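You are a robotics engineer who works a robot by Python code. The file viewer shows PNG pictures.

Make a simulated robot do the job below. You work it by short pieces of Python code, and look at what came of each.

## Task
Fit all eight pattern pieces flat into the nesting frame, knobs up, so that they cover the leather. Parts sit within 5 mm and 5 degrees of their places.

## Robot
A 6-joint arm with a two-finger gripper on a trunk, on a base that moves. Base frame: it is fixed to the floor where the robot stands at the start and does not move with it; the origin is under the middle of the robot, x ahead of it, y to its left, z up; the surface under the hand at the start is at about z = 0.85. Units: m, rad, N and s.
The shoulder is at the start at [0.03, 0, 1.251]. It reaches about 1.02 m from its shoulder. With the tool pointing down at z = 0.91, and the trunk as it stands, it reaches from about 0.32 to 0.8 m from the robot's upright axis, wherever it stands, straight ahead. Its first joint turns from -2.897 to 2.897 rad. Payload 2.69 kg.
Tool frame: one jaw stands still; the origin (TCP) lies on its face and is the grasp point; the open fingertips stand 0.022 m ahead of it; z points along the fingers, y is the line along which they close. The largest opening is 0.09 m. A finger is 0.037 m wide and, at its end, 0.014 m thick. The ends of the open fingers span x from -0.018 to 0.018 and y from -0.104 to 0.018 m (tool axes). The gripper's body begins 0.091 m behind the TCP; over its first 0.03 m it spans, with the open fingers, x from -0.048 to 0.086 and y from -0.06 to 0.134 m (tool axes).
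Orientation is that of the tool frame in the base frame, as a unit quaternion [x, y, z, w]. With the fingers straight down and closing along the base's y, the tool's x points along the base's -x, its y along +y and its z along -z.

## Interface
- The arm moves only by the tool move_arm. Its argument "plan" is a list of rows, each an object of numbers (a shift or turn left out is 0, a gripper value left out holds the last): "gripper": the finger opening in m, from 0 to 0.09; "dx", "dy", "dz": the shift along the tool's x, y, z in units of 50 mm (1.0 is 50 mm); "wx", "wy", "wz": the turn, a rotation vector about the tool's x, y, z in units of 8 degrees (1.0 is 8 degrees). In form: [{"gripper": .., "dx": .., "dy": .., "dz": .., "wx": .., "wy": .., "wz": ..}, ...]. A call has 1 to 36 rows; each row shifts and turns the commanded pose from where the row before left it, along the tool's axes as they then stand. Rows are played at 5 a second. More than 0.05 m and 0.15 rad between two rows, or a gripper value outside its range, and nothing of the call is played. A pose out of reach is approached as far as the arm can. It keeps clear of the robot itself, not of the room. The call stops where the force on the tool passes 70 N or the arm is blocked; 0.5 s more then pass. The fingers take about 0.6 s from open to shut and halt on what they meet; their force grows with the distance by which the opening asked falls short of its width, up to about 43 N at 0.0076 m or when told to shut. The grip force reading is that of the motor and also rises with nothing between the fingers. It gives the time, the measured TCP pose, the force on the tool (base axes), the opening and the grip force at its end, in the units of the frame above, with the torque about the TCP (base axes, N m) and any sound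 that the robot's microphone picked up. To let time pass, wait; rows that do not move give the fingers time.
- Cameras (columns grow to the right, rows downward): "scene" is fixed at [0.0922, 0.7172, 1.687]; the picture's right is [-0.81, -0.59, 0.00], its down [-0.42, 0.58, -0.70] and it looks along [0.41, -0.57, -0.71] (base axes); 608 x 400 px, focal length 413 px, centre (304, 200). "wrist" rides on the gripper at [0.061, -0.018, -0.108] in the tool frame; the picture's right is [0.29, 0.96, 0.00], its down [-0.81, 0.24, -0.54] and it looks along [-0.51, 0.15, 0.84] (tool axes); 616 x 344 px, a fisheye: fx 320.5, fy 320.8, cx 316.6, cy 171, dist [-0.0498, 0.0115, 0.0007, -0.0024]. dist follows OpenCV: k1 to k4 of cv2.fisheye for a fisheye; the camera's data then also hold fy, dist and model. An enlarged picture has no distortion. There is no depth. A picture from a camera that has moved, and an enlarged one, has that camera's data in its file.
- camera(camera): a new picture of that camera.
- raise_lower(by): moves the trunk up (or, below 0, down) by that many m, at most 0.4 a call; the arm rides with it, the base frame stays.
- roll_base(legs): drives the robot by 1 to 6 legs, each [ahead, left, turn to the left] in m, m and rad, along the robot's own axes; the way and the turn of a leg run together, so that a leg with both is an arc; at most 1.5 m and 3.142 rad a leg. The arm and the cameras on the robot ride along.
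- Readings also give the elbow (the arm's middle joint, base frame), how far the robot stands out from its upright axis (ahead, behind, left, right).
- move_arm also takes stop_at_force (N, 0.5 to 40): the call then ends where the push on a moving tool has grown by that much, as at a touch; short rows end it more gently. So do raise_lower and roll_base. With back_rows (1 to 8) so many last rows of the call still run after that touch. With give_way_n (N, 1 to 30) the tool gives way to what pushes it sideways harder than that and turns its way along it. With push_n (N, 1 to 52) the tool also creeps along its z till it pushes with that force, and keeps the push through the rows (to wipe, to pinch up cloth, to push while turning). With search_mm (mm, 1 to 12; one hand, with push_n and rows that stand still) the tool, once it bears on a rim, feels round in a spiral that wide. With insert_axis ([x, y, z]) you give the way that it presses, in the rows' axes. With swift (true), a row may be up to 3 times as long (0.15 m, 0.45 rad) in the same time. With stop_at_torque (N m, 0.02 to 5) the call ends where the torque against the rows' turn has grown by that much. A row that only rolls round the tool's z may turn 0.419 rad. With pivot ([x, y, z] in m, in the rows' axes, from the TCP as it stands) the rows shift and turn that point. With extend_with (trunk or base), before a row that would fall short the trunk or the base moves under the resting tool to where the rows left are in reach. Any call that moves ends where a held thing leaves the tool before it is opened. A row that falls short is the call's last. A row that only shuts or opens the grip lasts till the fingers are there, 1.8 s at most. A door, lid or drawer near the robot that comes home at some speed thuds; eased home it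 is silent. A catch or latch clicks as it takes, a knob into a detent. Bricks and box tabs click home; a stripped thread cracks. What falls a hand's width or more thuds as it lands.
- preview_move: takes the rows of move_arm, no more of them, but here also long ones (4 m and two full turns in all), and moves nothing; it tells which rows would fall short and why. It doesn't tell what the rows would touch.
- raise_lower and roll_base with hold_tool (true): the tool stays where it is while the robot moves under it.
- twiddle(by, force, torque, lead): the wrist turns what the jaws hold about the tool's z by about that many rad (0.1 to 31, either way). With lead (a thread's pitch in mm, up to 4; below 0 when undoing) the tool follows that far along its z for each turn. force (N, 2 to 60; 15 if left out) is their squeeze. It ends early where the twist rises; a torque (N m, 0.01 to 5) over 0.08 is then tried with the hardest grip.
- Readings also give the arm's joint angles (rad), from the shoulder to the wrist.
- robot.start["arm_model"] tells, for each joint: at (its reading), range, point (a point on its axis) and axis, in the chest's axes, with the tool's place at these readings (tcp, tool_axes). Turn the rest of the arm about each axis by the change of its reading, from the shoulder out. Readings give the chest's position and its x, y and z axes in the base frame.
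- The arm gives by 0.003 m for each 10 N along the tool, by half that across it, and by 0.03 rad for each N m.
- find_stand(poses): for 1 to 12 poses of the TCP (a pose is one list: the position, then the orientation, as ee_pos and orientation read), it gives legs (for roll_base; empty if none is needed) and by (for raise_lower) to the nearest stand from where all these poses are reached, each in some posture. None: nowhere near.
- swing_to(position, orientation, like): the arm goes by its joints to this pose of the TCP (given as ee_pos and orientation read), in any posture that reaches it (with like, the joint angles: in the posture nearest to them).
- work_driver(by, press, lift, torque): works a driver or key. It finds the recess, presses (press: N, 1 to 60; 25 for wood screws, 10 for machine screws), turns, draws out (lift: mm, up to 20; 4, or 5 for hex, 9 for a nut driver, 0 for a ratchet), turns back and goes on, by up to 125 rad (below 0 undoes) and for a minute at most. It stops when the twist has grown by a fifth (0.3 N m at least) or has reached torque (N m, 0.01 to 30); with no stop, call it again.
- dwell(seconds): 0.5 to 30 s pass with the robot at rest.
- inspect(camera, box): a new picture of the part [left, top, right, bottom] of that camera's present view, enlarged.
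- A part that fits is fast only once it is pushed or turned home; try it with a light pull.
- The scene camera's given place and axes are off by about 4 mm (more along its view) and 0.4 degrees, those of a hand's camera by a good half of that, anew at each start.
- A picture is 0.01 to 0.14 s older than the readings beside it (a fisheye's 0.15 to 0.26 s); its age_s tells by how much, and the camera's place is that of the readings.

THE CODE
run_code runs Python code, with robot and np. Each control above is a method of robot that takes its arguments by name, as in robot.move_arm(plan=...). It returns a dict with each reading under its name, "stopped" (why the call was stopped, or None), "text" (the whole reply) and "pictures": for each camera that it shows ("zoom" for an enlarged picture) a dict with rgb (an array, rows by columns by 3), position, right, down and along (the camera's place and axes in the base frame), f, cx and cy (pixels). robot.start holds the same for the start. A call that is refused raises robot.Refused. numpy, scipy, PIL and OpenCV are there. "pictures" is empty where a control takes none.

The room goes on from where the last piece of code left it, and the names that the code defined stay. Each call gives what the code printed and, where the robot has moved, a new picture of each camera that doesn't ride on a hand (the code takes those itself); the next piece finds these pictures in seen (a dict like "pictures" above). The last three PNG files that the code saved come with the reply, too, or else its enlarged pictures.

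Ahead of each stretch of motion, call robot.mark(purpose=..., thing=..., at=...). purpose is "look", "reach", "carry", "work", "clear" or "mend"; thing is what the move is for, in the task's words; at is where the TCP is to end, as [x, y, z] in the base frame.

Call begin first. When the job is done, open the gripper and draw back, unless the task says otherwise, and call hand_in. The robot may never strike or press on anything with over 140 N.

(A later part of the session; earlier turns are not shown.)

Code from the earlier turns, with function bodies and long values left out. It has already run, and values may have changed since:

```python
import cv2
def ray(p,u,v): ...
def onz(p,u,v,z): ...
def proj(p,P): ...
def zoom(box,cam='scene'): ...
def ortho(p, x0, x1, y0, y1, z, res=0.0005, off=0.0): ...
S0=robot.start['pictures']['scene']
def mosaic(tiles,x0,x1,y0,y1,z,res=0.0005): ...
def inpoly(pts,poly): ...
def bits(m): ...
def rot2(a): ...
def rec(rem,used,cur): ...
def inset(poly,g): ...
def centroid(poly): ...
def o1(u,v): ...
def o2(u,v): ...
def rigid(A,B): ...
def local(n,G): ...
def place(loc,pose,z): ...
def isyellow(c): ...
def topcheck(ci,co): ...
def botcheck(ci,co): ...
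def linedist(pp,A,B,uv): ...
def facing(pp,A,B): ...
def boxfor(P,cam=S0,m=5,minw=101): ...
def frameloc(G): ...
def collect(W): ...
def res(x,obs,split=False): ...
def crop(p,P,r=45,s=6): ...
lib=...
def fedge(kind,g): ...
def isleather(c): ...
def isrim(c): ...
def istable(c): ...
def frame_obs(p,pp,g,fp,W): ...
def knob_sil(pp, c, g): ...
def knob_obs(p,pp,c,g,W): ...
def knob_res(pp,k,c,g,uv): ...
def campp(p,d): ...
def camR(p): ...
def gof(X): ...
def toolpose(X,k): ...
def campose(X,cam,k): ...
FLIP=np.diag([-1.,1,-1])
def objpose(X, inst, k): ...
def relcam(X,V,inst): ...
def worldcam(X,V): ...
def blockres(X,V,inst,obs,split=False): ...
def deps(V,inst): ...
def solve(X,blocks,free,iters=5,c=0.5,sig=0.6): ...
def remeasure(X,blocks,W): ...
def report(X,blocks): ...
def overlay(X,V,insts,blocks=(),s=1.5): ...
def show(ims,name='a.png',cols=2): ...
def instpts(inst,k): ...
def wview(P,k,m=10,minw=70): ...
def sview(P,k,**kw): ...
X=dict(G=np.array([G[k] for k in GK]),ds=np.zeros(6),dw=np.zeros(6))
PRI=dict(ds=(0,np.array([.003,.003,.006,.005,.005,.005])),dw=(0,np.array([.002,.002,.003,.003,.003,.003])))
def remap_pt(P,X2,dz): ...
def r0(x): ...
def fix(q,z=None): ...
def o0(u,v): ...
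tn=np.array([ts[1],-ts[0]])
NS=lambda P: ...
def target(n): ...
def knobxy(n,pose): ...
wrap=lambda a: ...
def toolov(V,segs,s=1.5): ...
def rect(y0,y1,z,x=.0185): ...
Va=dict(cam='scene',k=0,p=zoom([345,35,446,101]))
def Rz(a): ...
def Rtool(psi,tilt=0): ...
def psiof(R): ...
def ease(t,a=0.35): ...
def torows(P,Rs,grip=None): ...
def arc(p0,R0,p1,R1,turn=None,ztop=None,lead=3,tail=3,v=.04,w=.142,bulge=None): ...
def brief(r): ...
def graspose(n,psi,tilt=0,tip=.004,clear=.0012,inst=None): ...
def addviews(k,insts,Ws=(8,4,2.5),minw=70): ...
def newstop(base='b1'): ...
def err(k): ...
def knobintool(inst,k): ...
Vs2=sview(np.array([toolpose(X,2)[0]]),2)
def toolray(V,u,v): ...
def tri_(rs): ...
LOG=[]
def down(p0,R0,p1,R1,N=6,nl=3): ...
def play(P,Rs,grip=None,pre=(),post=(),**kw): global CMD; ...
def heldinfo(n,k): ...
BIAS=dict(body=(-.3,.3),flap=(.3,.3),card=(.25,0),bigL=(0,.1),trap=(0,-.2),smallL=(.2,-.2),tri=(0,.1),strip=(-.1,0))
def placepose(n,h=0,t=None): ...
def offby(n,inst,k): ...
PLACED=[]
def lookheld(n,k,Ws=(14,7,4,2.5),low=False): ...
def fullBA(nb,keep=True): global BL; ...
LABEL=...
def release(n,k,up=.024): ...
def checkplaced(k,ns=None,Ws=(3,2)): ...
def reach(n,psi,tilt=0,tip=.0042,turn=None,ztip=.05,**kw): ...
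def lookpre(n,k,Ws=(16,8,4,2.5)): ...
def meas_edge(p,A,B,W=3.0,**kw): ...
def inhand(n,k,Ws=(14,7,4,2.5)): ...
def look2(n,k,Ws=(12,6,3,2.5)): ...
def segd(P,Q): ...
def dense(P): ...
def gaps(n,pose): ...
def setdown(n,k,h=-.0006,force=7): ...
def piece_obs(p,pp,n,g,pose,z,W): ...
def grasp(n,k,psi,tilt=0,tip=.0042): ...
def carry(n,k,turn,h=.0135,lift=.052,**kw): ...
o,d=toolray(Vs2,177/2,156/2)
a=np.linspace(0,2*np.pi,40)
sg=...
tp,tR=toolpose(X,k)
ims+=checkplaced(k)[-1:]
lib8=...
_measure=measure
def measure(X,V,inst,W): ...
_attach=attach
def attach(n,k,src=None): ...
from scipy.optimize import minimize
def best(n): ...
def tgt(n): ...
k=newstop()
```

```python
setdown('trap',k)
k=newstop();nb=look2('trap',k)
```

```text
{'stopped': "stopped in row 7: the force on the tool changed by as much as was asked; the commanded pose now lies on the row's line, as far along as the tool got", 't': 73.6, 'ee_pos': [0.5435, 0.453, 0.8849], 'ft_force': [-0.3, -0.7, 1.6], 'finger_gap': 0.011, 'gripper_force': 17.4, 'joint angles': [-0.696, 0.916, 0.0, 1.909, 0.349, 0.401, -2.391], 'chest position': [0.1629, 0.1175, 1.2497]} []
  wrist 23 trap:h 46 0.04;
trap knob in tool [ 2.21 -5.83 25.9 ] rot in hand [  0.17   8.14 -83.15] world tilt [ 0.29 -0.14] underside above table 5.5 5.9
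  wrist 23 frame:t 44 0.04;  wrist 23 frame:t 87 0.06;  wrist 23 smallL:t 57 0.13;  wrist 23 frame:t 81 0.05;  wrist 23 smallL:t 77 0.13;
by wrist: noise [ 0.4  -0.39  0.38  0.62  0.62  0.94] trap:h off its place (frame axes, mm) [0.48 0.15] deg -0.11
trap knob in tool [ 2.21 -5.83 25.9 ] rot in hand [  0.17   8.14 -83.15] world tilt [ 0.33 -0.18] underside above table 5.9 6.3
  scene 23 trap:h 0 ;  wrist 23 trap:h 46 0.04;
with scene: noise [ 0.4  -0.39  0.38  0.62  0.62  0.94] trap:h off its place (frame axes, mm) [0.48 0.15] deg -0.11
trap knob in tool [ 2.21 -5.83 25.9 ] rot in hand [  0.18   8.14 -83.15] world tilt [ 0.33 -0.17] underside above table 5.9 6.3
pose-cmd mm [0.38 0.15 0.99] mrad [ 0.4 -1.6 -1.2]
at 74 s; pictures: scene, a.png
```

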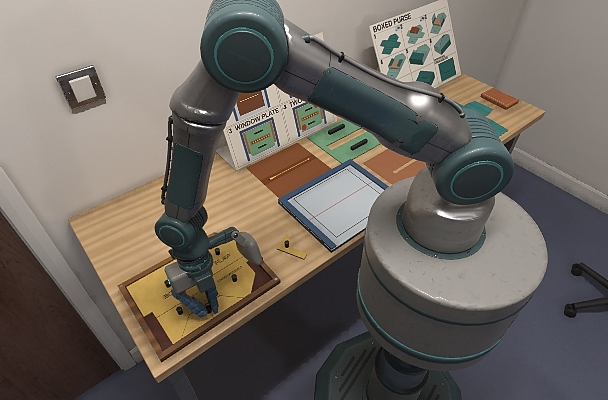

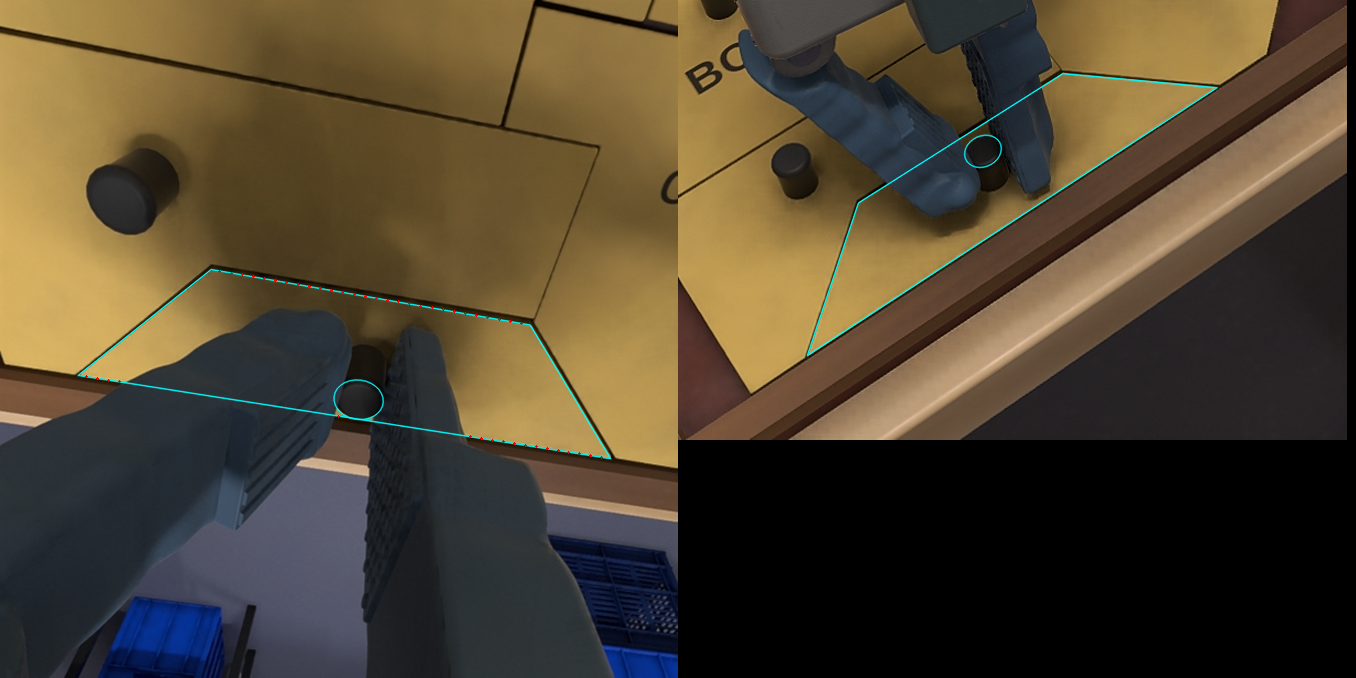

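```python
release('trap',k)
reach('smallL',150,tip=.0056,ztip=.055)
k=newstop();nb,ims=lookpre('smallL',k)
ims+=checkplaced(k)[-1:];show(ims);BIAS['smallL']=best('smallL')
p0,R0=toolpose(X,k);pg,Rg=graspose('smallL',150,0,.0056)
X['tmp:t']=tgt('smallL');p1,R1=graspose('smallL',-55.7,0,.0056,inst='tmp:t');del X['tmp:t']
P,Rs=arc(pg,Rg,p1+[0,0,.02],R1,turn=-206,ztop=pg[2]+.052,lead=2,tail=2)
print(len(P),robot.preview_move(plan=torows([p0]+list(P),[R0]+Rs))['text'])
```

```text
{'stopped': None, 't': 75.2, 'ee_pos': [0.5435, 0.4492, 0.9098], 'ft_force': [0.2, -0.2, 0.3], 'finger_gap': 0.024, 'gripper_force': 0.1, 'joint angles': [-0.693, 0.86, 0.0, 1.937, 0.325, 0.429, -2.368], 'chest position': [0.1628, 0.1175, 1.2498]} []
{'stopped': None, 't': 77.9, 'ee_pos': [0.5181, 0.1975, 0.9072], 'ft_force': [0.8, -0.1, 0.1], 'finger_gap': 0.024, 'gripper_force': 0.1, 'joint angles': [-0.253, 0.747, 0.0, 2.421, 0.194, -0.026, -2.557], 'chest position': [0.1628, 0.1157, 1.2504]} []
  wrist 24 smallL:t 92 0.22;  wrist 24 smallL:t 37 0.17;  wrist 24 frame:t 22 0.48;  wrist 24 smallL:t 43 0.1;
noise [ 0.55  0.13 -1.12  2.2  -2.57  0.9 ] knob in tool [-0.62 -7.55 53.09]
pose-cmd mm [ 0.24 -0.31 -0.48] mrad [-5.5 -2.  -2.3]
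74 0.09 body:f off its place (frame axes, mm) [0.15 0.5 ] deg 0.07
68 0.08 flap:f off its place (frame axes, mm) [-0.34  1.04] deg 0.03
54 0.1 card:f off its place (frame axes, mm) [0.17 0.65] deg 0.2
29 0.08 bigL:f off its place (frame axes, mm) [1.01 0.47] deg 0.72
28 0.07 trap:f off its place (frame axes, mm) [0.32 0.32] deg -0.01
best smallL [0.15 0.1  0.01] {'frame': 1.07, 'card': 1.06}
34 every row is in reach
at 78 s; pictures: scene, a.png
```

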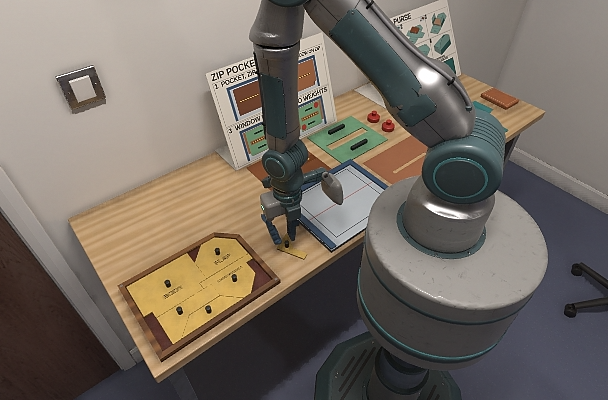

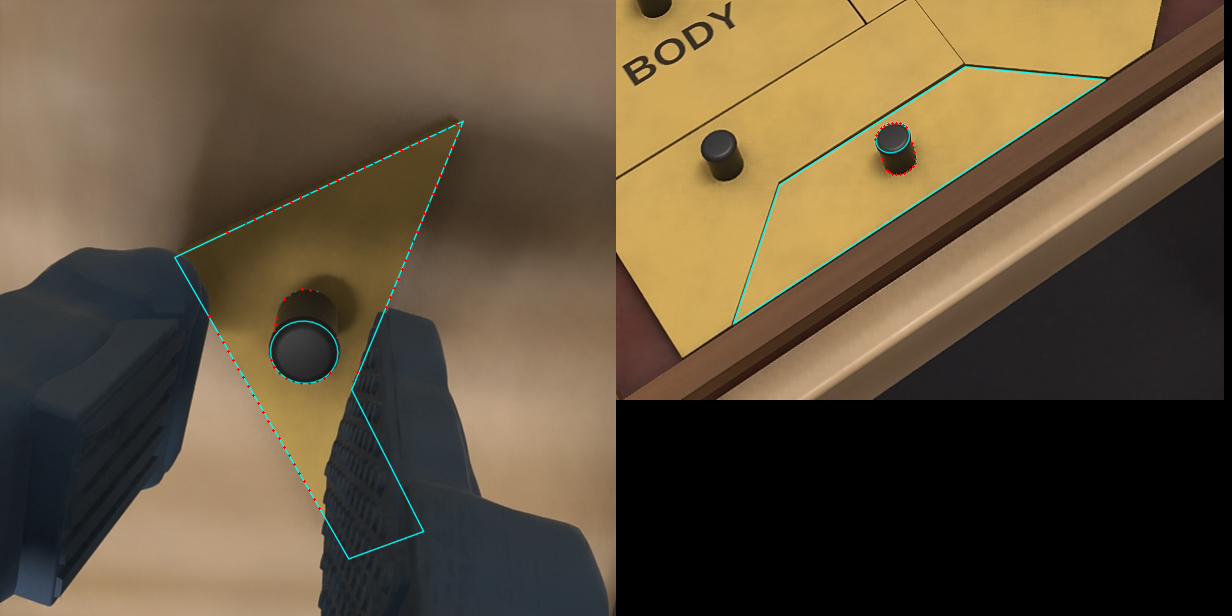

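```python
k=grasp('smallL',k,150,tip=.0056);B=inhand('smallL',k)
assert 0.008<LOG[-1]['finger_gap']<0.013 and LOG[-1]['stopped'] is None
carry('smallL',k,-206,h=.0135,lift=.058,bulge=np.array([.025,.008,0]))
k=newstop();nb=look2('smallL',k)
```

```text
{'stopped': None, 't': 80.0, 'ee_pos': [0.5165, 0.1996, 0.8809], 'ft_force': [0.4, -0.1, 0.9], 'finger_gap': 0.0098, 'gripper_force': 10.4, 'joint angles': [-0.248, 0.826, 0.0, 2.396, -0.035, -0.08, -2.335], 'chest position': [0.1629, 0.1157, 1.2503]} []
  wrist 25 smallL:h 49 1.05;
smallL knob in tool [ 0.52 -6.51 28.62] rot in hand [  0.39   0.01 129.32] world tilt [0.38 0.28] underside above table -0.3 0.4
{'stopped': None, 't': 87.1, 'ee_pos': [0.5165, 0.324, 0.9011], 'ft_force': [0.0, -0.4, -0.4], 'finger_gap': 0.0093, 'gripper_force': 22.4, 'joint angles': [-0.574, 0.784, 0.0, 2.274, -0.045, 0.089, 1.562], 'chest position': [0.1633, 0.1175, 1.2505]} ['mean force: [-0.15, -0.34, -0.16]']
  wrist 26 smallL:h 52 0.03;
smallL knob in tool [ 2.12 -6.21 24.48] rot in hand [  0.18  -0.01 130.34] world tilt [-0.04  0.19] underside above table 22.8 23.1
  wrist 26 frame:t 29 0.09;  wrist 26 frame:t 61 0.07;
by wrist: noise [ 1.5  -0.26 -0.21  0.25 -0.2  -1.18] smallL:h off its place (frame axes, mm) [0.09 0.32] deg 1.18
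smallL knob in tool [ 2.12 -6.21 24.48] rot in hand [  0.18  -0.01 130.34] world tilt [-0.05  0.18] underside above table 22.6 22.9
  scene 26 smallL:h 15 0.04;  wrist 26 smallL:h 52 0.03;
with scene: noise [ 1.81 -0.33 -0.03  0.47 -0.38 -1.54] smallL:h off its place (frame axes, mm) [0.06 0.6 ] deg 1.19
smallL knob in tool [ 2.15 -6.24 24.37] rot in hand [  0.23   0.13 130.37] world tilt [-0.02  0.02] underside above table 23.0 23.1
pose-cmd mm [ 1.07 -1.68 -0.59] mrad [-0.4 -3.7  2.3]
at 87 s; pictures: scene, a.png
```

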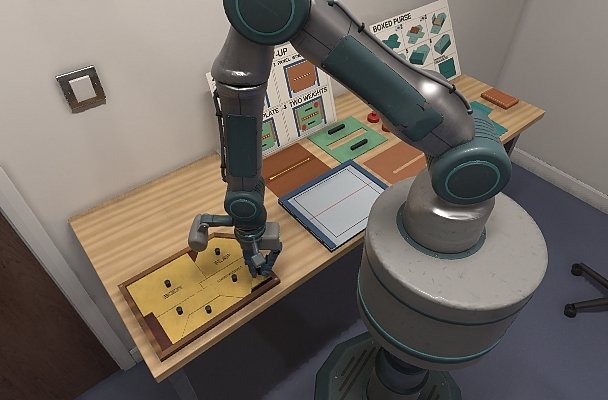

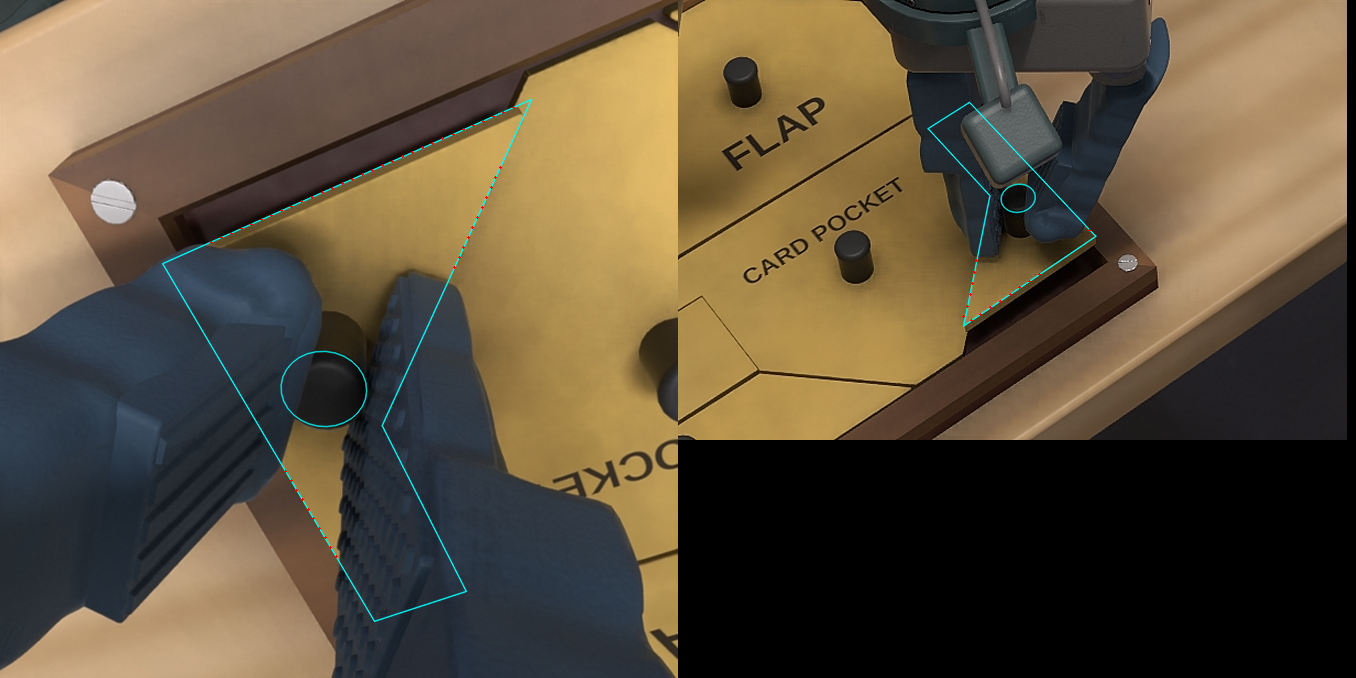

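```python
X['smallL:h']=PRI['smallL:h'][0].copy();print(knobintool('smallL:h',k),np.degrees(X['smallL:h'][3:]))
X['smallL:h'][1]+=.0006;PRI['smallL:h']=(X['smallL:h'].copy(),np.array([.002,.0006,.001,.008,.008,.03]))
hb=inhand('smallL',k,Ws=(4,2.5,2.5));im0=overlay(X,hb[0]['V'],['smallL:h'],hb,1.1)
_inhand=inhand
def inhand(n,k,Ws=None): return _inhand(n,k,Ws=(4,2.5,2.5))
nb=look2('smallL',k)
show([im0,cv2.resize(hb[0]['V']['p']['rgb'],None,fx=1.1,fy=1.1)],'b.png')
```

```text
[ 0.83 -5.85 28.54] [ -0.04343023   0.20069365 130.92079735]
  wrist 26 smallL:h 43 0.03;
smallL knob in tool [ 1.39 -5.07 29.73] rot in hand [  0.22   0.24 130.39] world tilt [ 0.05 -0.06] underside above table 17.6 17.7
  wrist 26 smallL:h 42 0.03;
smallL knob in tool [ 1.4  -5.05 29.79] rot in hand [  0.17   0.27 130.39] world tilt [ 0.12 -0.05] underside above table 17.5 17.7
  wrist 26 frame:t 28 0.1;  wrist 26 frame:t 58 0.06;
by wrist: noise [ 1.49 -0.27 -0.21  0.26 -0.22 -1.2 ] smallL:h off its place (frame axes, mm) [-0.34  1.59] deg 1.23
smallL knob in tool [ 1.4  -5.05 29.79] rot in hand [  0.17   0.27 130.39] world tilt [ 0.12 -0.04] underside above table 17.3 17.5
  scene 26 smallL:h 18 0.03;  wrist 26 smallL:h 42 0.03;
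with scene: noise [ 1.39  0.17 -0.44  0.71 -0.4  -1.5 ] smallL:h off its place (frame axes, mm) [-0.72  1.51] deg 1.12
smallL knob in tool [ 1.33 -4.98 30.1 ] rot in hand [  0.09  -0.18 130.29] world tilt [-0.09  0.34] underside above table 16.6 17.2
pose-cmd mm [ 0.65 -1.19 -1.  ] mrad [-0.2 -3.7  2.3]
at 87 s; pictures: a.png, b.png
```

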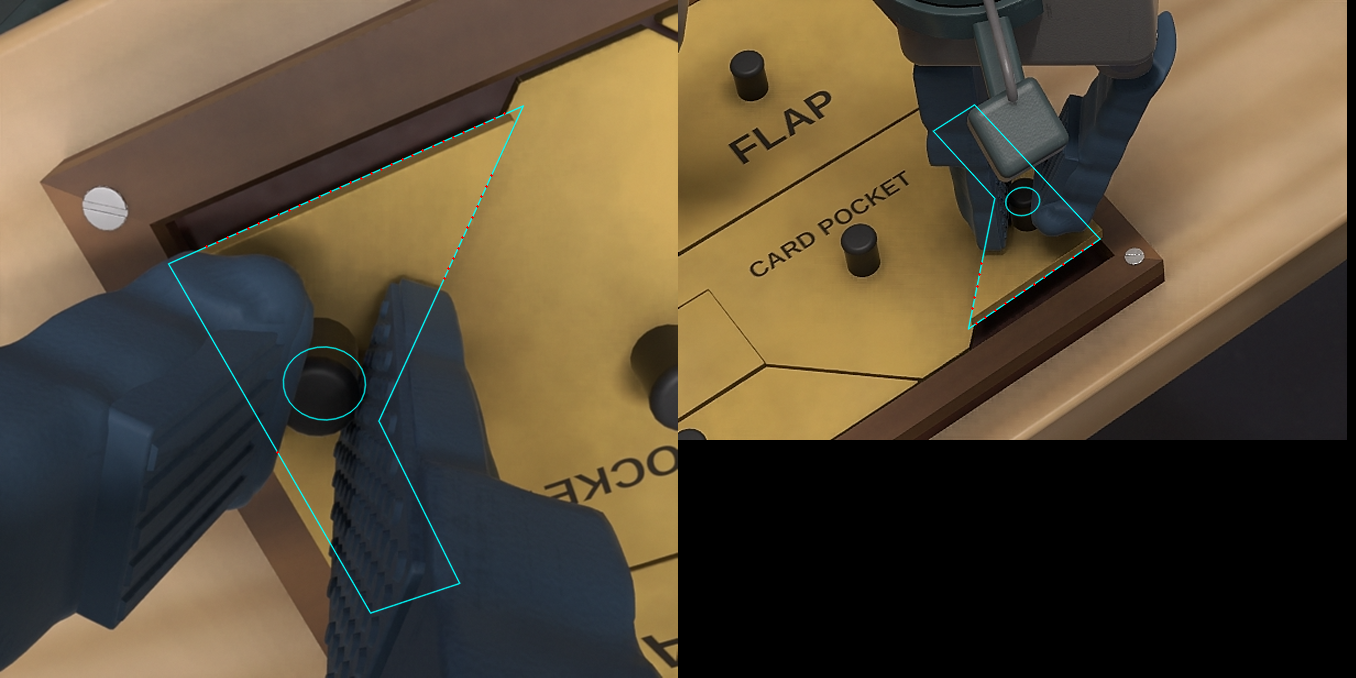

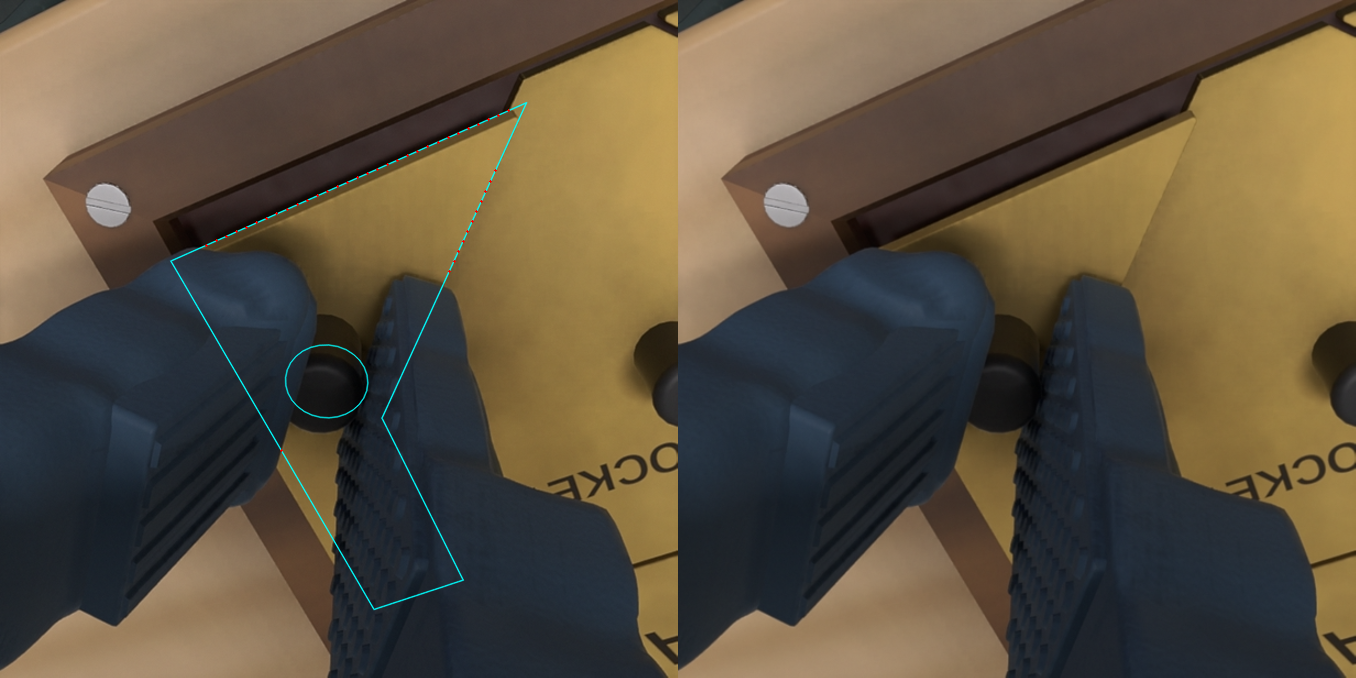

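```python
def isside(c): return c[2]<0.62*c[0] and c[1]>0.7*c[0] and c[0]>35
def piece_obs(p,pp,n,g,pose,z,W):
    out=[];T=place(local(n,g),pose,z+g['t']);Bt=place(local(n,g),pose,z)
    for i in range(len(T)):
        j=(i+1)%len(T); fa=facing(pp,T[i],T[j]);m=None
        if fa<=0.005: m=meas_edge(p,T[i],T[j],W,check=lambda a,b:isyellow(a) and (topcheck(a,b) or isyellow(b)),pp=pp)
        elif fa>.15: m=meas_edge(p,T[i],T[j],W,check=lambda a,b:isyellow(a) and isside(b) and .35*a.sum()<b.sum()<.93*a.sum(),pp=pp)
        if m: out.append(('top',i,np.array(m)))
        if fa>0.35:
            m=meas_edge(p,Bt[i],Bt[j],W,check=lambda a,b:botcheck(a,b) and a[0]>1.4*a[2] and b[0]>b[2],pp=pp)
            if m: out.append(('bot',i,np.array(m)))
    return out
def setknob(n,k,xyz):
    X[n+':h'][:3]+=FLIP@(np.array(xyz)-knobintool(n+':h',k))/1000
X['smallL:h'][3:5]=0;setknob('smallL',k,(-.3,-6.0,27.5));PRI['smallL:h']=(X['smallL:h'].copy(),np.array([.002,.001,.002,.015,.015,.03]))
def inhand(n,k,Ws=None): return _inhand(n,k,Ws=(12,6,3,2.5))
nb=look2('smallL',k)
```

```text
wrist 26 smallL:h 50 0.04;
smallL knob in tool [ 0.03 -5.82 27.01] rot in hand [  1.05   0.23 130.51] world tilt [-0.62 -0.56] underside above table 19.6 20.5
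  wrist 26 frame:t 30 0.1;  wrist 26 frame:t 60 0.07;
by wrist: noise [ 1.49 -0.26 -0.21  0.25 -0.25 -1.18] smallL:h off its place (frame axes, mm) [1.02 2.22] deg 1.35
smallL knob in tool [ 0.03 -5.82 27.01] rot in hand [  1.05   0.23 130.51] world tilt [-0.61 -0.53] underside above table 19.8 20.7
  scene 26 smallL:h 16 0.04;  wrist 26 smallL:h 50 0.04;
with scene: noise [ 1.66 -0.2  -0.12  0.36 -0.42 -1.89] smallL:h off its place (frame axes, mm) [0.94 2.37] deg 1.25
smallL knob in tool [ 0.03 -5.8  27.09] rot in hand [  0.79   0.15 130.45] world tilt [-0.45 -0.32] underside above table 20.0 20.6
pose-cmd mm [ 0.93 -1.56 -0.69] mrad [-0.5 -3.8  1.9]
at 87 s; pictures: a.png
```

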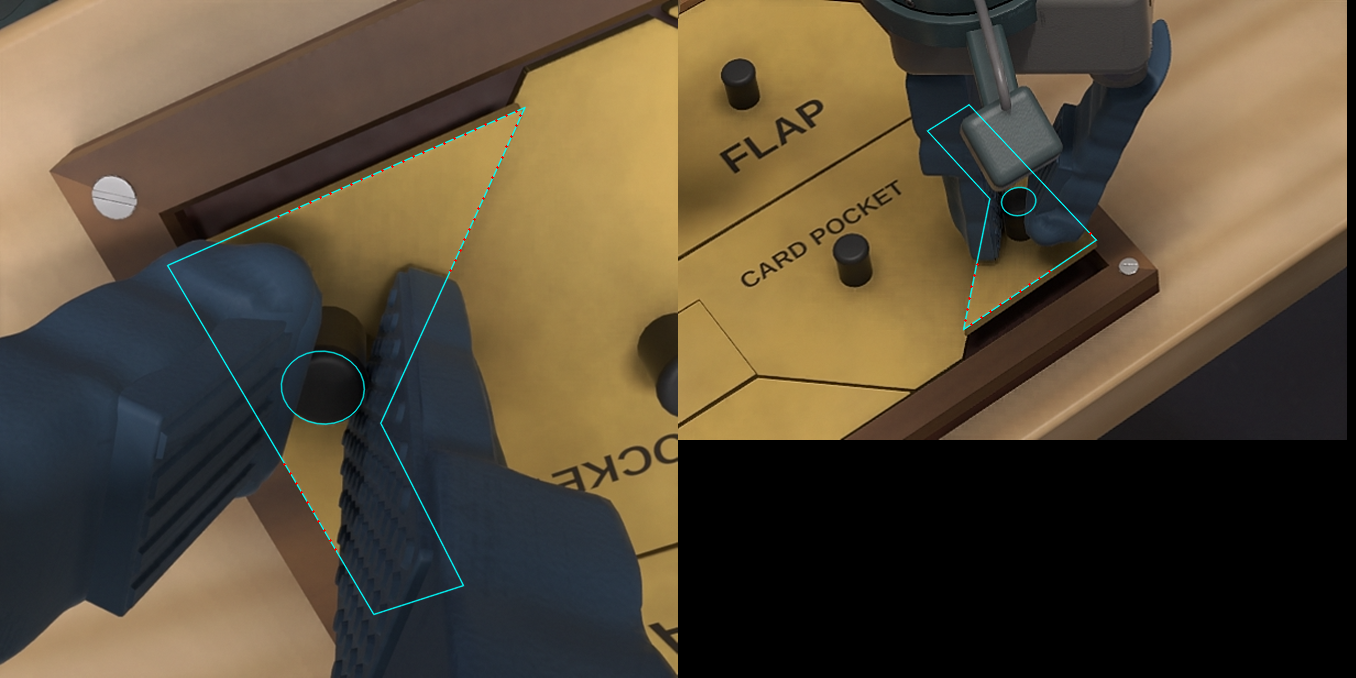

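```python
def setdown2(n,k,h=-.0007,force=7):
    g=gof(X);p0,R0=toolpose(X,k);op,oR=objpose(X,n+':h',k);t=tgt(n);d=wrap(t[2]-np.arctan2(oR[1,0],oR[0,0]))
    p1=np.r_[t[:2],g['zt']+g['lz']+h]+Rz(d)@(p0-op)
    hs=[0,.7,1,1,1,1,1];zs=[0,.08,.22,.42,.68,.9,1]
    P=[np.r_[p0[:2]+a*(p1-p0)[:2],p0[2]+b*(p1-p0)[2]] for a,b in zip(hs,zs)]
    robot.mark(purpose='carry',thing=LABEL[n],at=p1.tolist())
    return play(P,[Rz(d*s)@R0 for s in hs],post=[{},{}],stop_at_force=force)
setdown2('smallL',k)
k=newstop();nb=look2('smallL',k)
```

```text
{'stopped': None, 't': 88.9, 'ee_pos': [0.5133, 0.3267, 0.8876], 'ft_force': [0.9, -0.7, 1.7], 'finger_gap': 0.0093, 'gripper_force': 22.7, 'joint angles': [-0.581, 0.822, 0.0, 2.26, -0.059, 0.065, 1.606], 'chest position': [0.1634, 0.1175, 1.2505]} ['mean force: [0.43, -0.58, 1.57]']
  wrist 27 smallL:h 30 0.02;
smallL knob in tool [ 0.23 -5.67 26.71] rot in hand [  0.07  -0.28 130.39] world tilt [-0.    0.56] underside above table 5.9 6.6
  wrist 27 frame:t 29 0.05;  wrist 27 frame:t 21 0.09;  wrist 27 frame:t 49 0.05;
by wrist: noise [ 1.23  0.41  0.23  1.06 -0.48 -0.6 ] smallL:h off its place (frame axes, mm) [-0.57  0.22] deg -0.08
smallL knob in tool [ 0.23 -5.67 26.71] rot in hand [  0.07  -0.28 130.39] world tilt [-0.03  0.5 ] underside above table 6.2 6.9
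  scene 27 smallL:h 0 ;  wrist 27 smallL:h 30 0.02;
with scene: noise [ 1.23  0.41  0.23  1.06 -0.48 -0.6 ] smallL:h off its place (frame axes, mm) [-0.57  0.21] deg -0.08
smallL knob in tool [ 0.22 -5.67 26.7 ] rot in hand [  0.07  -0.27 130.39] world tilt [-0.02  0.49] underside above table 6.2 6.8
pose-cmd mm [0.38 0.53 1.01] mrad [-0.9  1.6 -0.7]
at 89 s; pictures: scene, a.png
```

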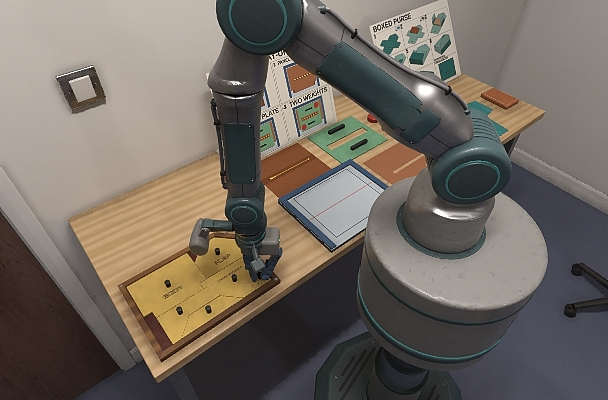

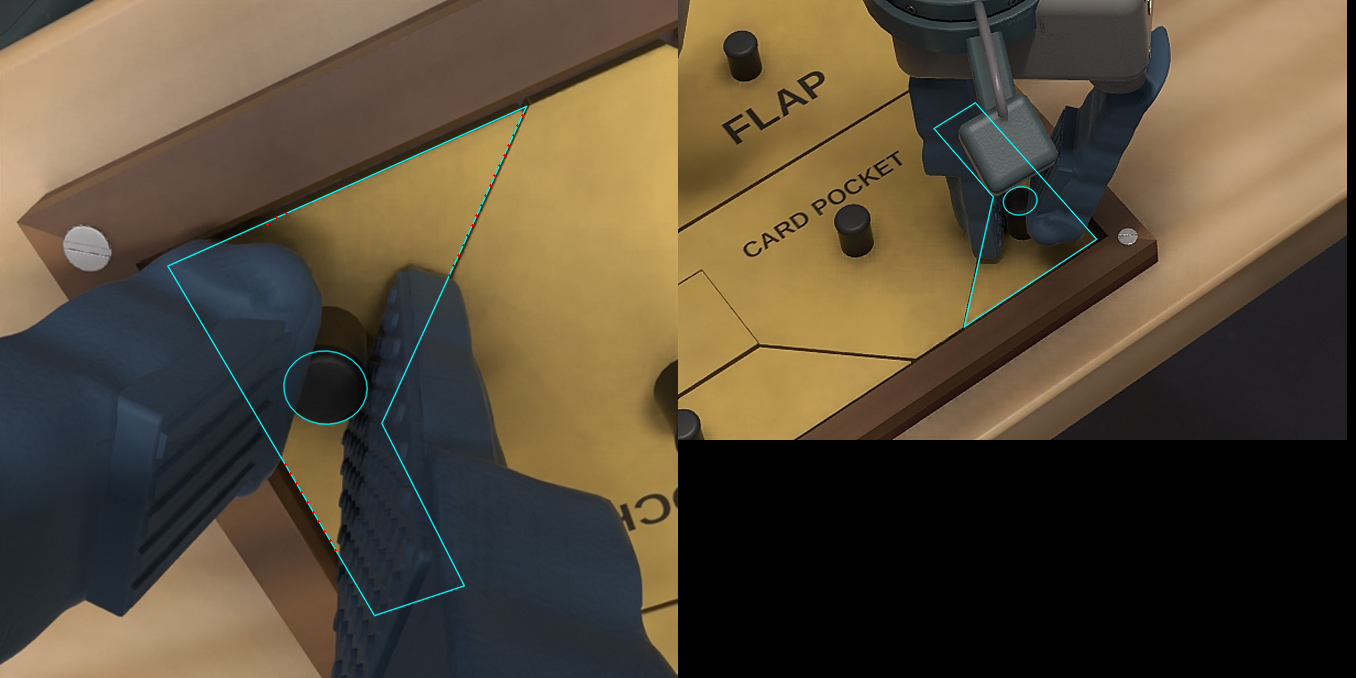

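```python
release('smallL',k)
reach('strip',-40,tip=.006,ztip=.075,bulge=np.r_[tn*.14,0],v=.036)
k=newstop();nb,ims=lookpre('strip',k)
ims+=checkplaced(k)[-1:]
X['strip:f']=target('strip');X['tri:f']=target('tri')
Vh=sview(instpts('strip:f',k),k);Vt=sview(instpts('tri:f',k),k)
show(ims+[overlay(X,Vh,['strip:f','bigL:f','body:f'],s=1),overlay(X,Vt,['tri:f','flap:f','body:f'],s=1)]);BIAS['strip']=best('strip');BIAS['tri']=best('tri')
```

```text
{'stopped': None, 't': 90.5, 'ee_pos': [0.5155, 0.3272, 0.91], 'ft_force': [0.2, 0.4, -0.3], 'finger_gap': 0.024, 'gripper_force': 0.0, 'joint angles': [-0.579, 0.761, 0.0, 2.271, -0.033, 0.115, 1.58], 'chest position': [0.1631, 0.1174, 1.2505]} []
{'stopped': None, 't': 97.0, 'ee_pos': [0.4255, -0.468, 0.9052], 'ft_force': [0.1, -0.7, 0.7], 'finger_gap': 0.024, 'gripper_force': 0.0, 'joint angles': [1.189, 1.042, 0.0, 1.457, 0.007, 0.644, -0.492], 'chest position': [0.1618, 0.1113, 1.2509]} []
  wrist 28 strip:t 56 0.19;  wrist 28 tri:t 29 0.16;  wrist 28 strip:t 32 0.1;  wrist 28 tri:t 32 0.15;  wrist 28 strip:t 34 0.13;
noise [ 2.68 -0.13  0.11  0.42 -0.5  -1.7 ] knob in tool [-0.71 -6.46 51.21]
pose-cmd mm [-0.98 -0.61 -2.75] mrad [ 9.5  0.1 -5.2]
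73 0.07 body:f off its place (frame axes, mm) [0.15 0.5 ] deg 0.06
68 0.08 flap:f off its place (frame axes, mm) [-0.34  1.05] deg 0.03
32 0.06 card:f off its place (frame axes, mm) [0.13 0.74] deg 0.02
29 0.08 bigL:f off its place (frame axes, mm) [1.01 0.47] deg 0.72
28 0.08 trap:f off its place (frame axes, mm) [0.32 0.32] deg 0.08
43 0.06 smallL:f off its place (frame axes, mm) [ 0.52 -0.53] deg 0.32
best strip [0.1  0.1  0.05] {'frame': 1.29, 'body': 1.29, 'bigL': 1.74}
best tri [-0.28  0.43  0.03] {'frame': 0.78, 'body': 0.75, 'flap': 0.68}
at 97 s; pictures: scene, a.png
```

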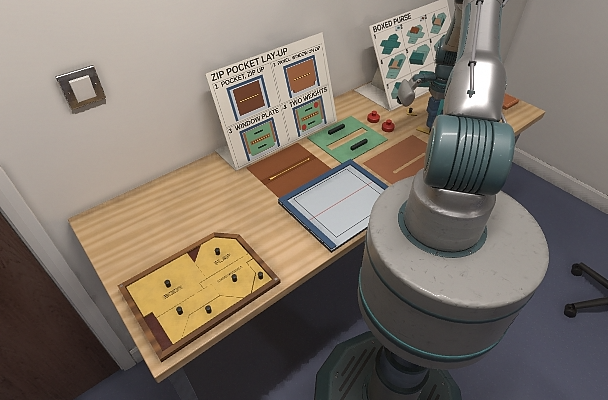

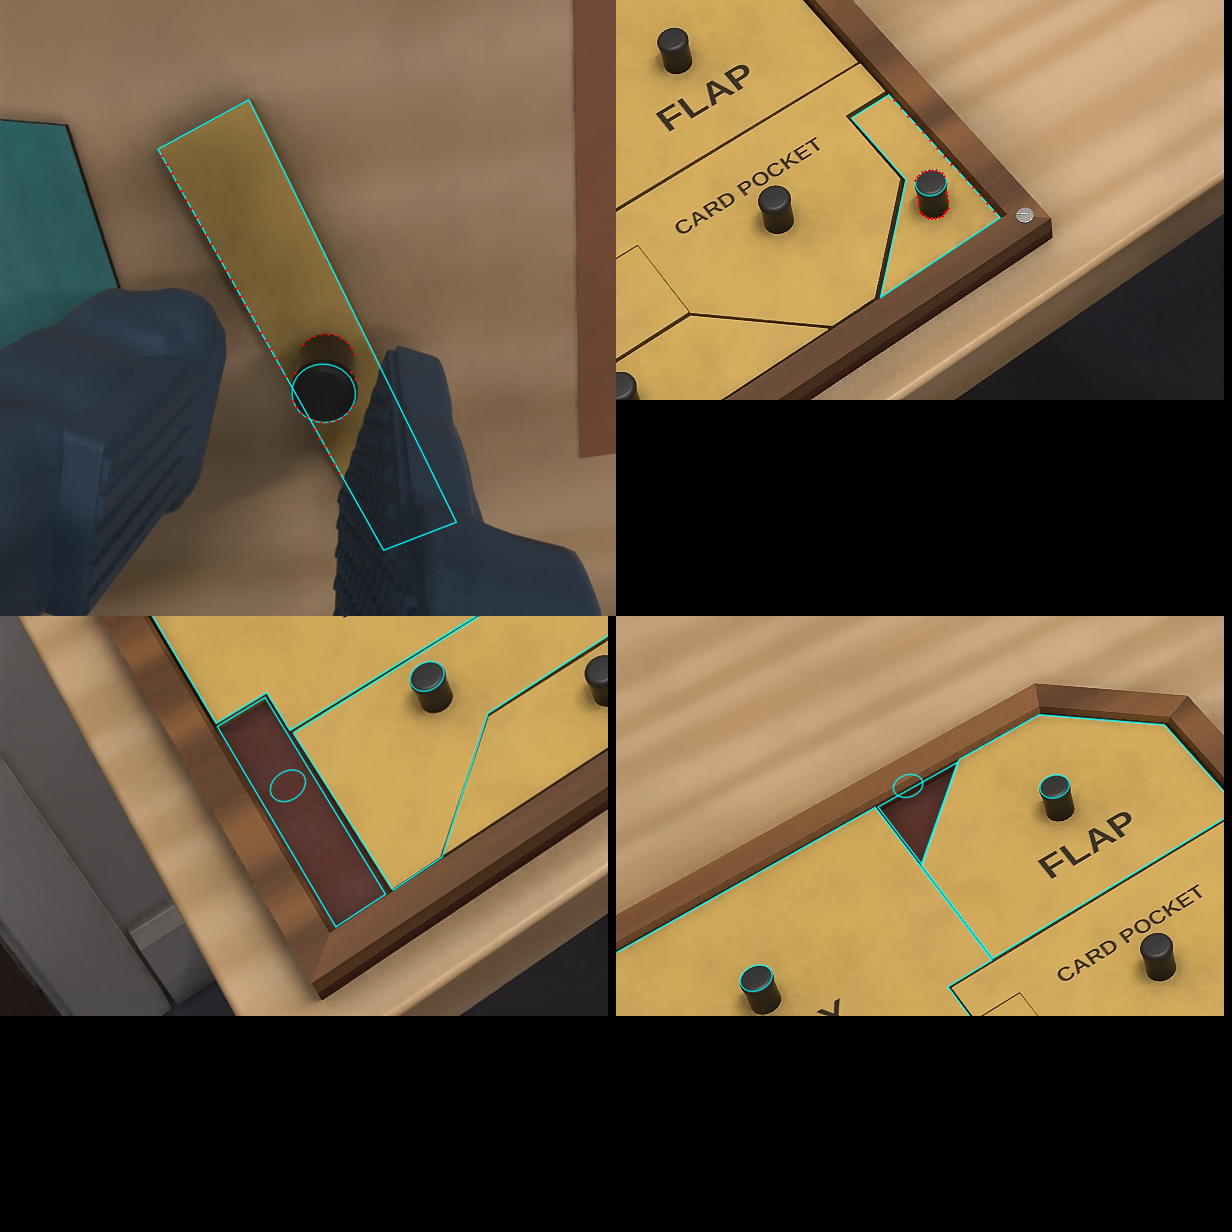

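```python
X['bigL:f'][2]=target('bigL')[2]+np.radians(.27);BIAS['strip']=(.35,.15,.05);print(gaps('strip',tgt('strip')))
def grasp(n,k,psi,tilt=0,tip=.0042):
    pg,Rg=graspose(n,psi,tilt,tip,clear=.0015);robot.mark(purpose='reach',thing=LABEL[n],at=pg.tolist())
    P,Rs=down(*toolpose(X,k),pg,Rg,N=5,nl=2);nz=X['n%d'%k].copy()
    play(P,Rs,grip=[None,None,None,.019,.019],post=[dict(gripper=.007)])
    k=newstop();X['n%d'%k][:3]=nz[:3];attach(n,k);return k
k=grasp('strip',k,-40,tip=.006);B=inhand('strip',k)
assert 0.007<LOG[-1]['finger_gap']<0.013 and LOG[-1]['stopped'] is None and LOG[-1]['gripper_force']>6
show([overlay(X,B[0]['V'],['strip:h'],B,1)],'b.png')
carry('strip',k,-16,h=.022,lift=.07,bulge=np.r_[tn*.10,0],v=.041)
k=newstop();nb=look2('strip',k)
```

```text
{'frame': 1.37, 'body': 1.04, 'bigL': 1.71}
{'stopped': None, 't': 98.7, 'ee_pos': [0.4289, -0.466, 0.8821], 'ft_force': [0.1, -0.2, 1.8], 'finger_gap': 0.0064, 'gripper_force': 0.1, 'joint angles': [1.182, 1.079, 0.0, 1.454, -0.005, 0.595, -0.485], 'chest position': [0.1618, 0.1114, 1.2509]} []
  wrist 29 strip:h 47 0.07;
strip knob in tool [ 0.64 -5.95 29.31] rot in hand [  0.85  -0.01 -48.56] world tilt [-0.68 -0.08] underside above table -1.1 0.1
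Traceback (most recent call last):
  File "code44", line 9, in <module>
    assert 0.007<LOG[-1]['finger_gap']<0.013 and LOG[-1]['stopped'] is None and LOG[-1]['gripper_force']>6
           ^^^^^^^^^^^^^^^^^^^^^^^^^^^^^^^^^^^^^^^^^^^^^^^^^^^^^^^^^^^^^^^^^^^^^^^^^^^^^^^^^^^^^^^^^^^^^^^
AssertionError
at 99 s; pictures: scene, 301_zoom.png
```

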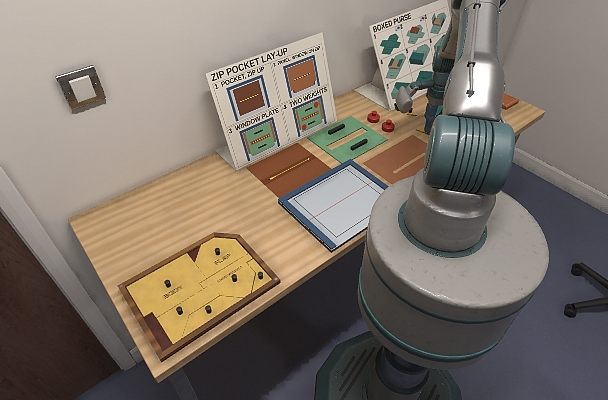

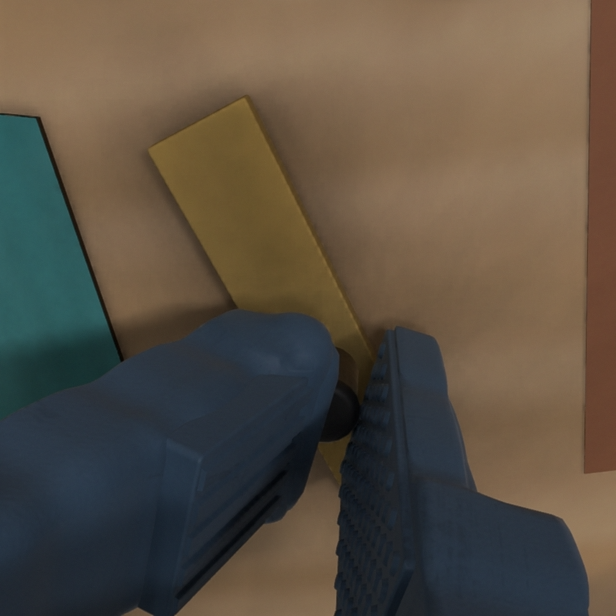

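```python
p0,R0=toolpose(X,k);p1=p0+[0,0,-.003]+R0[:,1]*.0004
robot.mark(purpose='mend',thing=LABEL['strip'],at=p1.tolist())
nz=X['n%d'%k].copy()
play([p0,(p0+p1)/2,p1],[R0]*3,pre=[dict(gripper=.017)],post=[dict(gripper=.007)])
k=newstop();X['n%d'%k][:3]=nz[:3];attach('strip',k);B=inhand('strip',k)
show([overlay(X,B[0]['V'],['strip:h'],B,1.2)])
```

```text
{'stopped': None, 't': 100.8, 'ee_pos': [0.428, -0.4666, 0.8787], 'ft_force': [-0.5, -0.5, 1.2], 'finger_gap': 0.0113, 'gripper_force': 19.2, 'joint angles': [1.182, 1.086, 0.0, 1.452, -0.002, 0.593, -0.487], 'chest position': [0.1618, 0.1112, 1.2508]} []
  wrist 30 strip:h 45 0.05;
strip knob in tool [ 0.57 -5.9  22.85] rot in hand [  0.38  -0.08 -48.56] world tilt [-0.36  0.14] underside above table 2.9 3.6
at 101 s; pictures: scene, a.png
```

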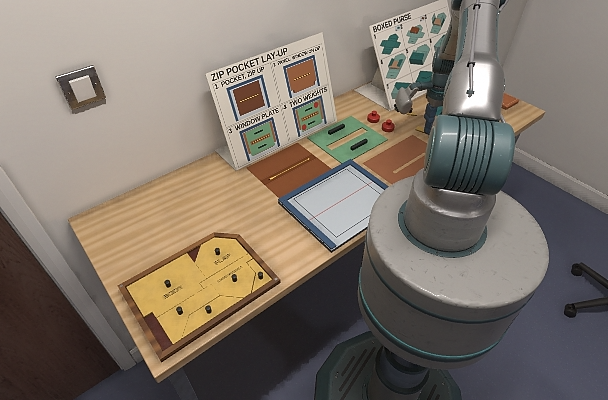

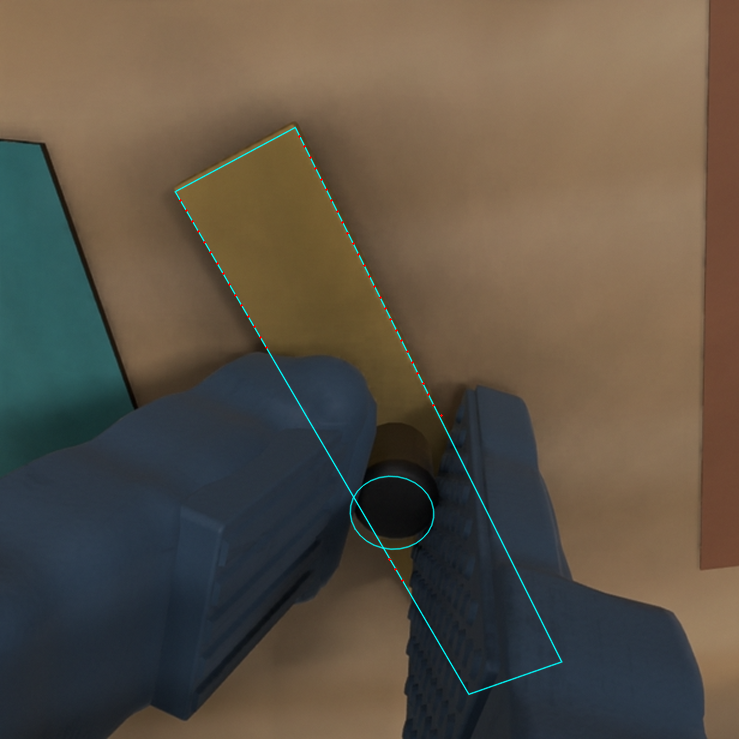

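```python
X['strip:h'][3:5]=0;setknob('strip',k,(.6,-5.85,26.0))
V=wview(instpts('strip:h',k),k,m=0,minw=100)
V2=dict(V,p=dict(V['p'],rgb=np.clip(255*(V['p']['rgb']/170.)**.8,0,255).astype(np.uint8)))
show([cv2.resize(V2['p']['rgb'],None,fx=1.4,fy=1.4,interpolation=cv2.INTER_CUBIC),overlay(X,V2,['strip:h'],s=1.4)])
```

```text
at 101 s; pictures: a.png
```

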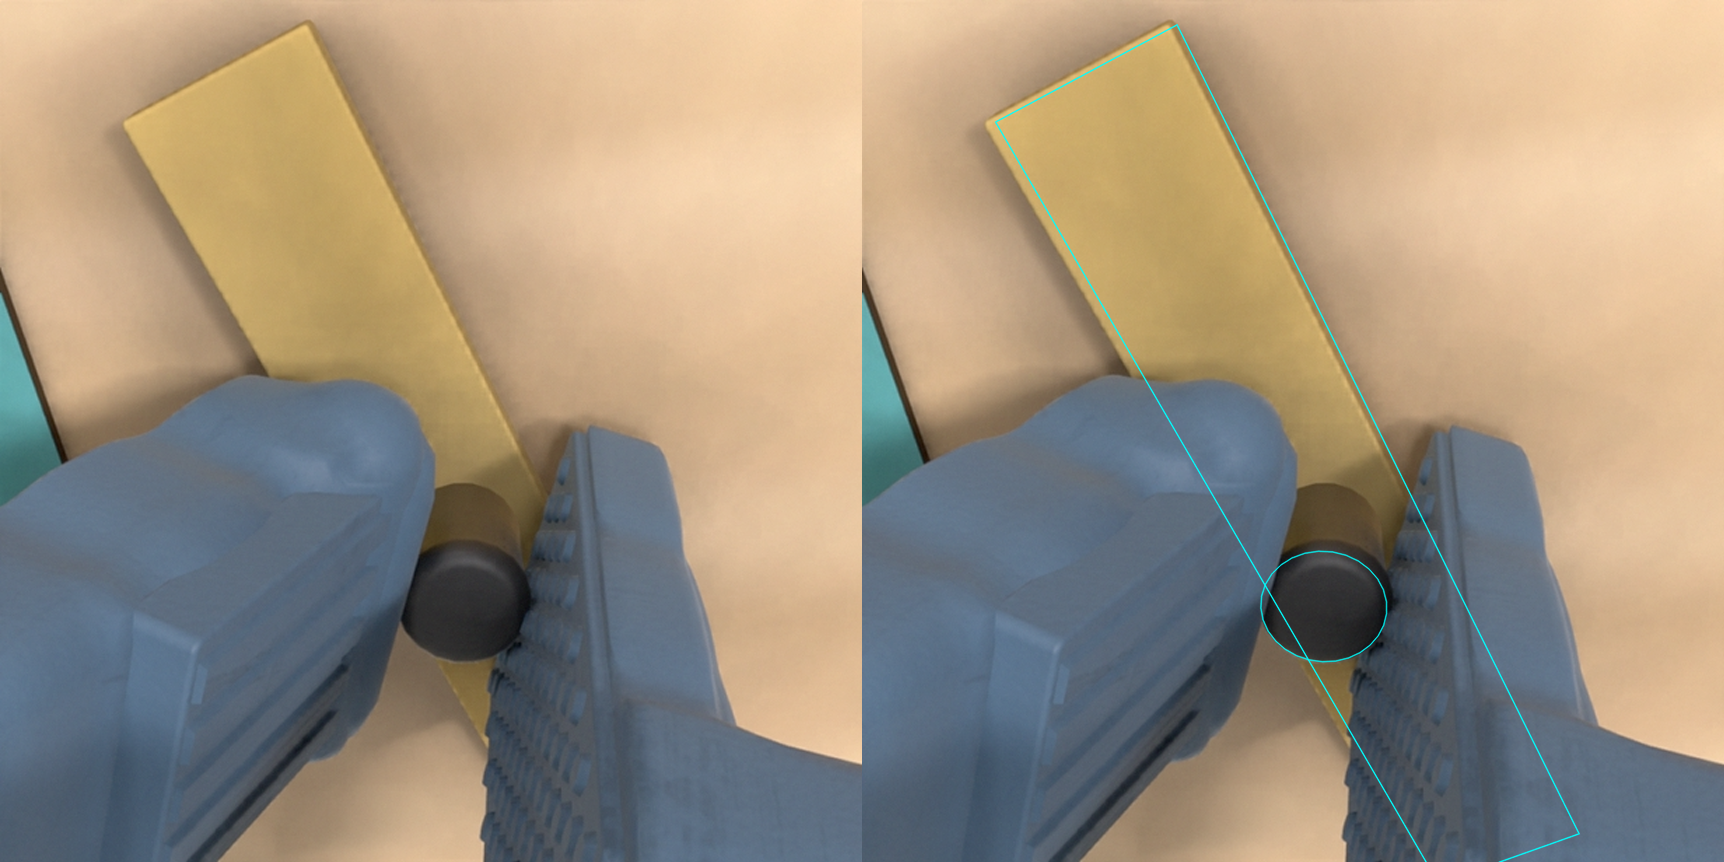

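```python
_measure2=measure
def measure(X,V,inst,W):
    o=_measure2(X,V,inst,W)
    if ':h' in inst:
        pp=relcam(X,V,inst);n=inst.split(':')[0];g=dict(gof(X),zt=0)
        o+=[q for q in knob_obs(V['p'],pp,np.r_[X['k_'+n],g['t']],g,W) if q[0]!='ks']
    return o
exec(lib[lib.index('def knob_obs'):lib.index('def knob_res')].replace('gr[j]<10','gr[j]<5'))
def piece_obs(p,pp,n,g,pose,z,W):
    out=[];T=place(local(n,g),pose,z+g['t']);Bt=place(local(n,g),pose,z)
    for i in range(len(T)):
        j=(i+1)%len(T); fa=facing(pp,T[i],T[j]);m=None
        px=abs(linedist(pp,T[i],T[j],proj(pp,((Bt[i]+Bt[j])/2)[None]))[0])
        if fa<=0.005: m=meas_edge(p,T[i],T[j],W,check=lambda a,b:isyellow(a) and (topcheck(a,b) or isyellow(b)),pp=pp)
        elif px>3 or fa>.25: m=meas_edge(p,T[i],T[j],W,check=lambda a,b:isyellow(a) and isside(b) and .35*a.sum()<b.sum()<.95*a.sum(),pp=pp)
        if m: out.append(('top',i,np.array(m)))
        if fa>0.35:
            m=meas_edge(p,Bt[i],Bt[j],W,check=lambda a,b:botcheck(a,b) and a[0]>1.4*a[2] and b[0]>b[2],pp=pp)
            if m: out.append(('bot',i,np.array(m)))
    return out
def inhand(n,k,Ws=None):
    V=wview(instpts(n+':h',k),k,m=2,minw=100);B=[dict(V=V,inst=n+':h')]
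    for W in(10,6,3,2.5): remeasure(X,B,W);sd=solve(X,B,[n+':h'],3,sig=.4)
    report(X,B);heldinfo(n,k);print('sd',(sd[n+':h']*1000).round(2));return B
setknob('strip',k,(.5,-6.6,26.0));PRI['strip:h']=(X['strip:h'].copy(),np.array([.002,.001,.0007,.08,.03,.03]))
B=inhand('strip',k)
show([overlay(X,B[0]['V'],['strip:h'],B,1.4)])
```

```text
wrist 30 strip:h 76 0.07;
strip knob in tool [ 0.77 -6.7  24.81] rot in hand [ -2.57  -2.49 -48.58] world tilt [-0.34  3.94] underside above table 0.4 2.1
sd [0.1  0.05 0.21 5.18 5.17 1.37]
at 101 s; pictures: a.png
```

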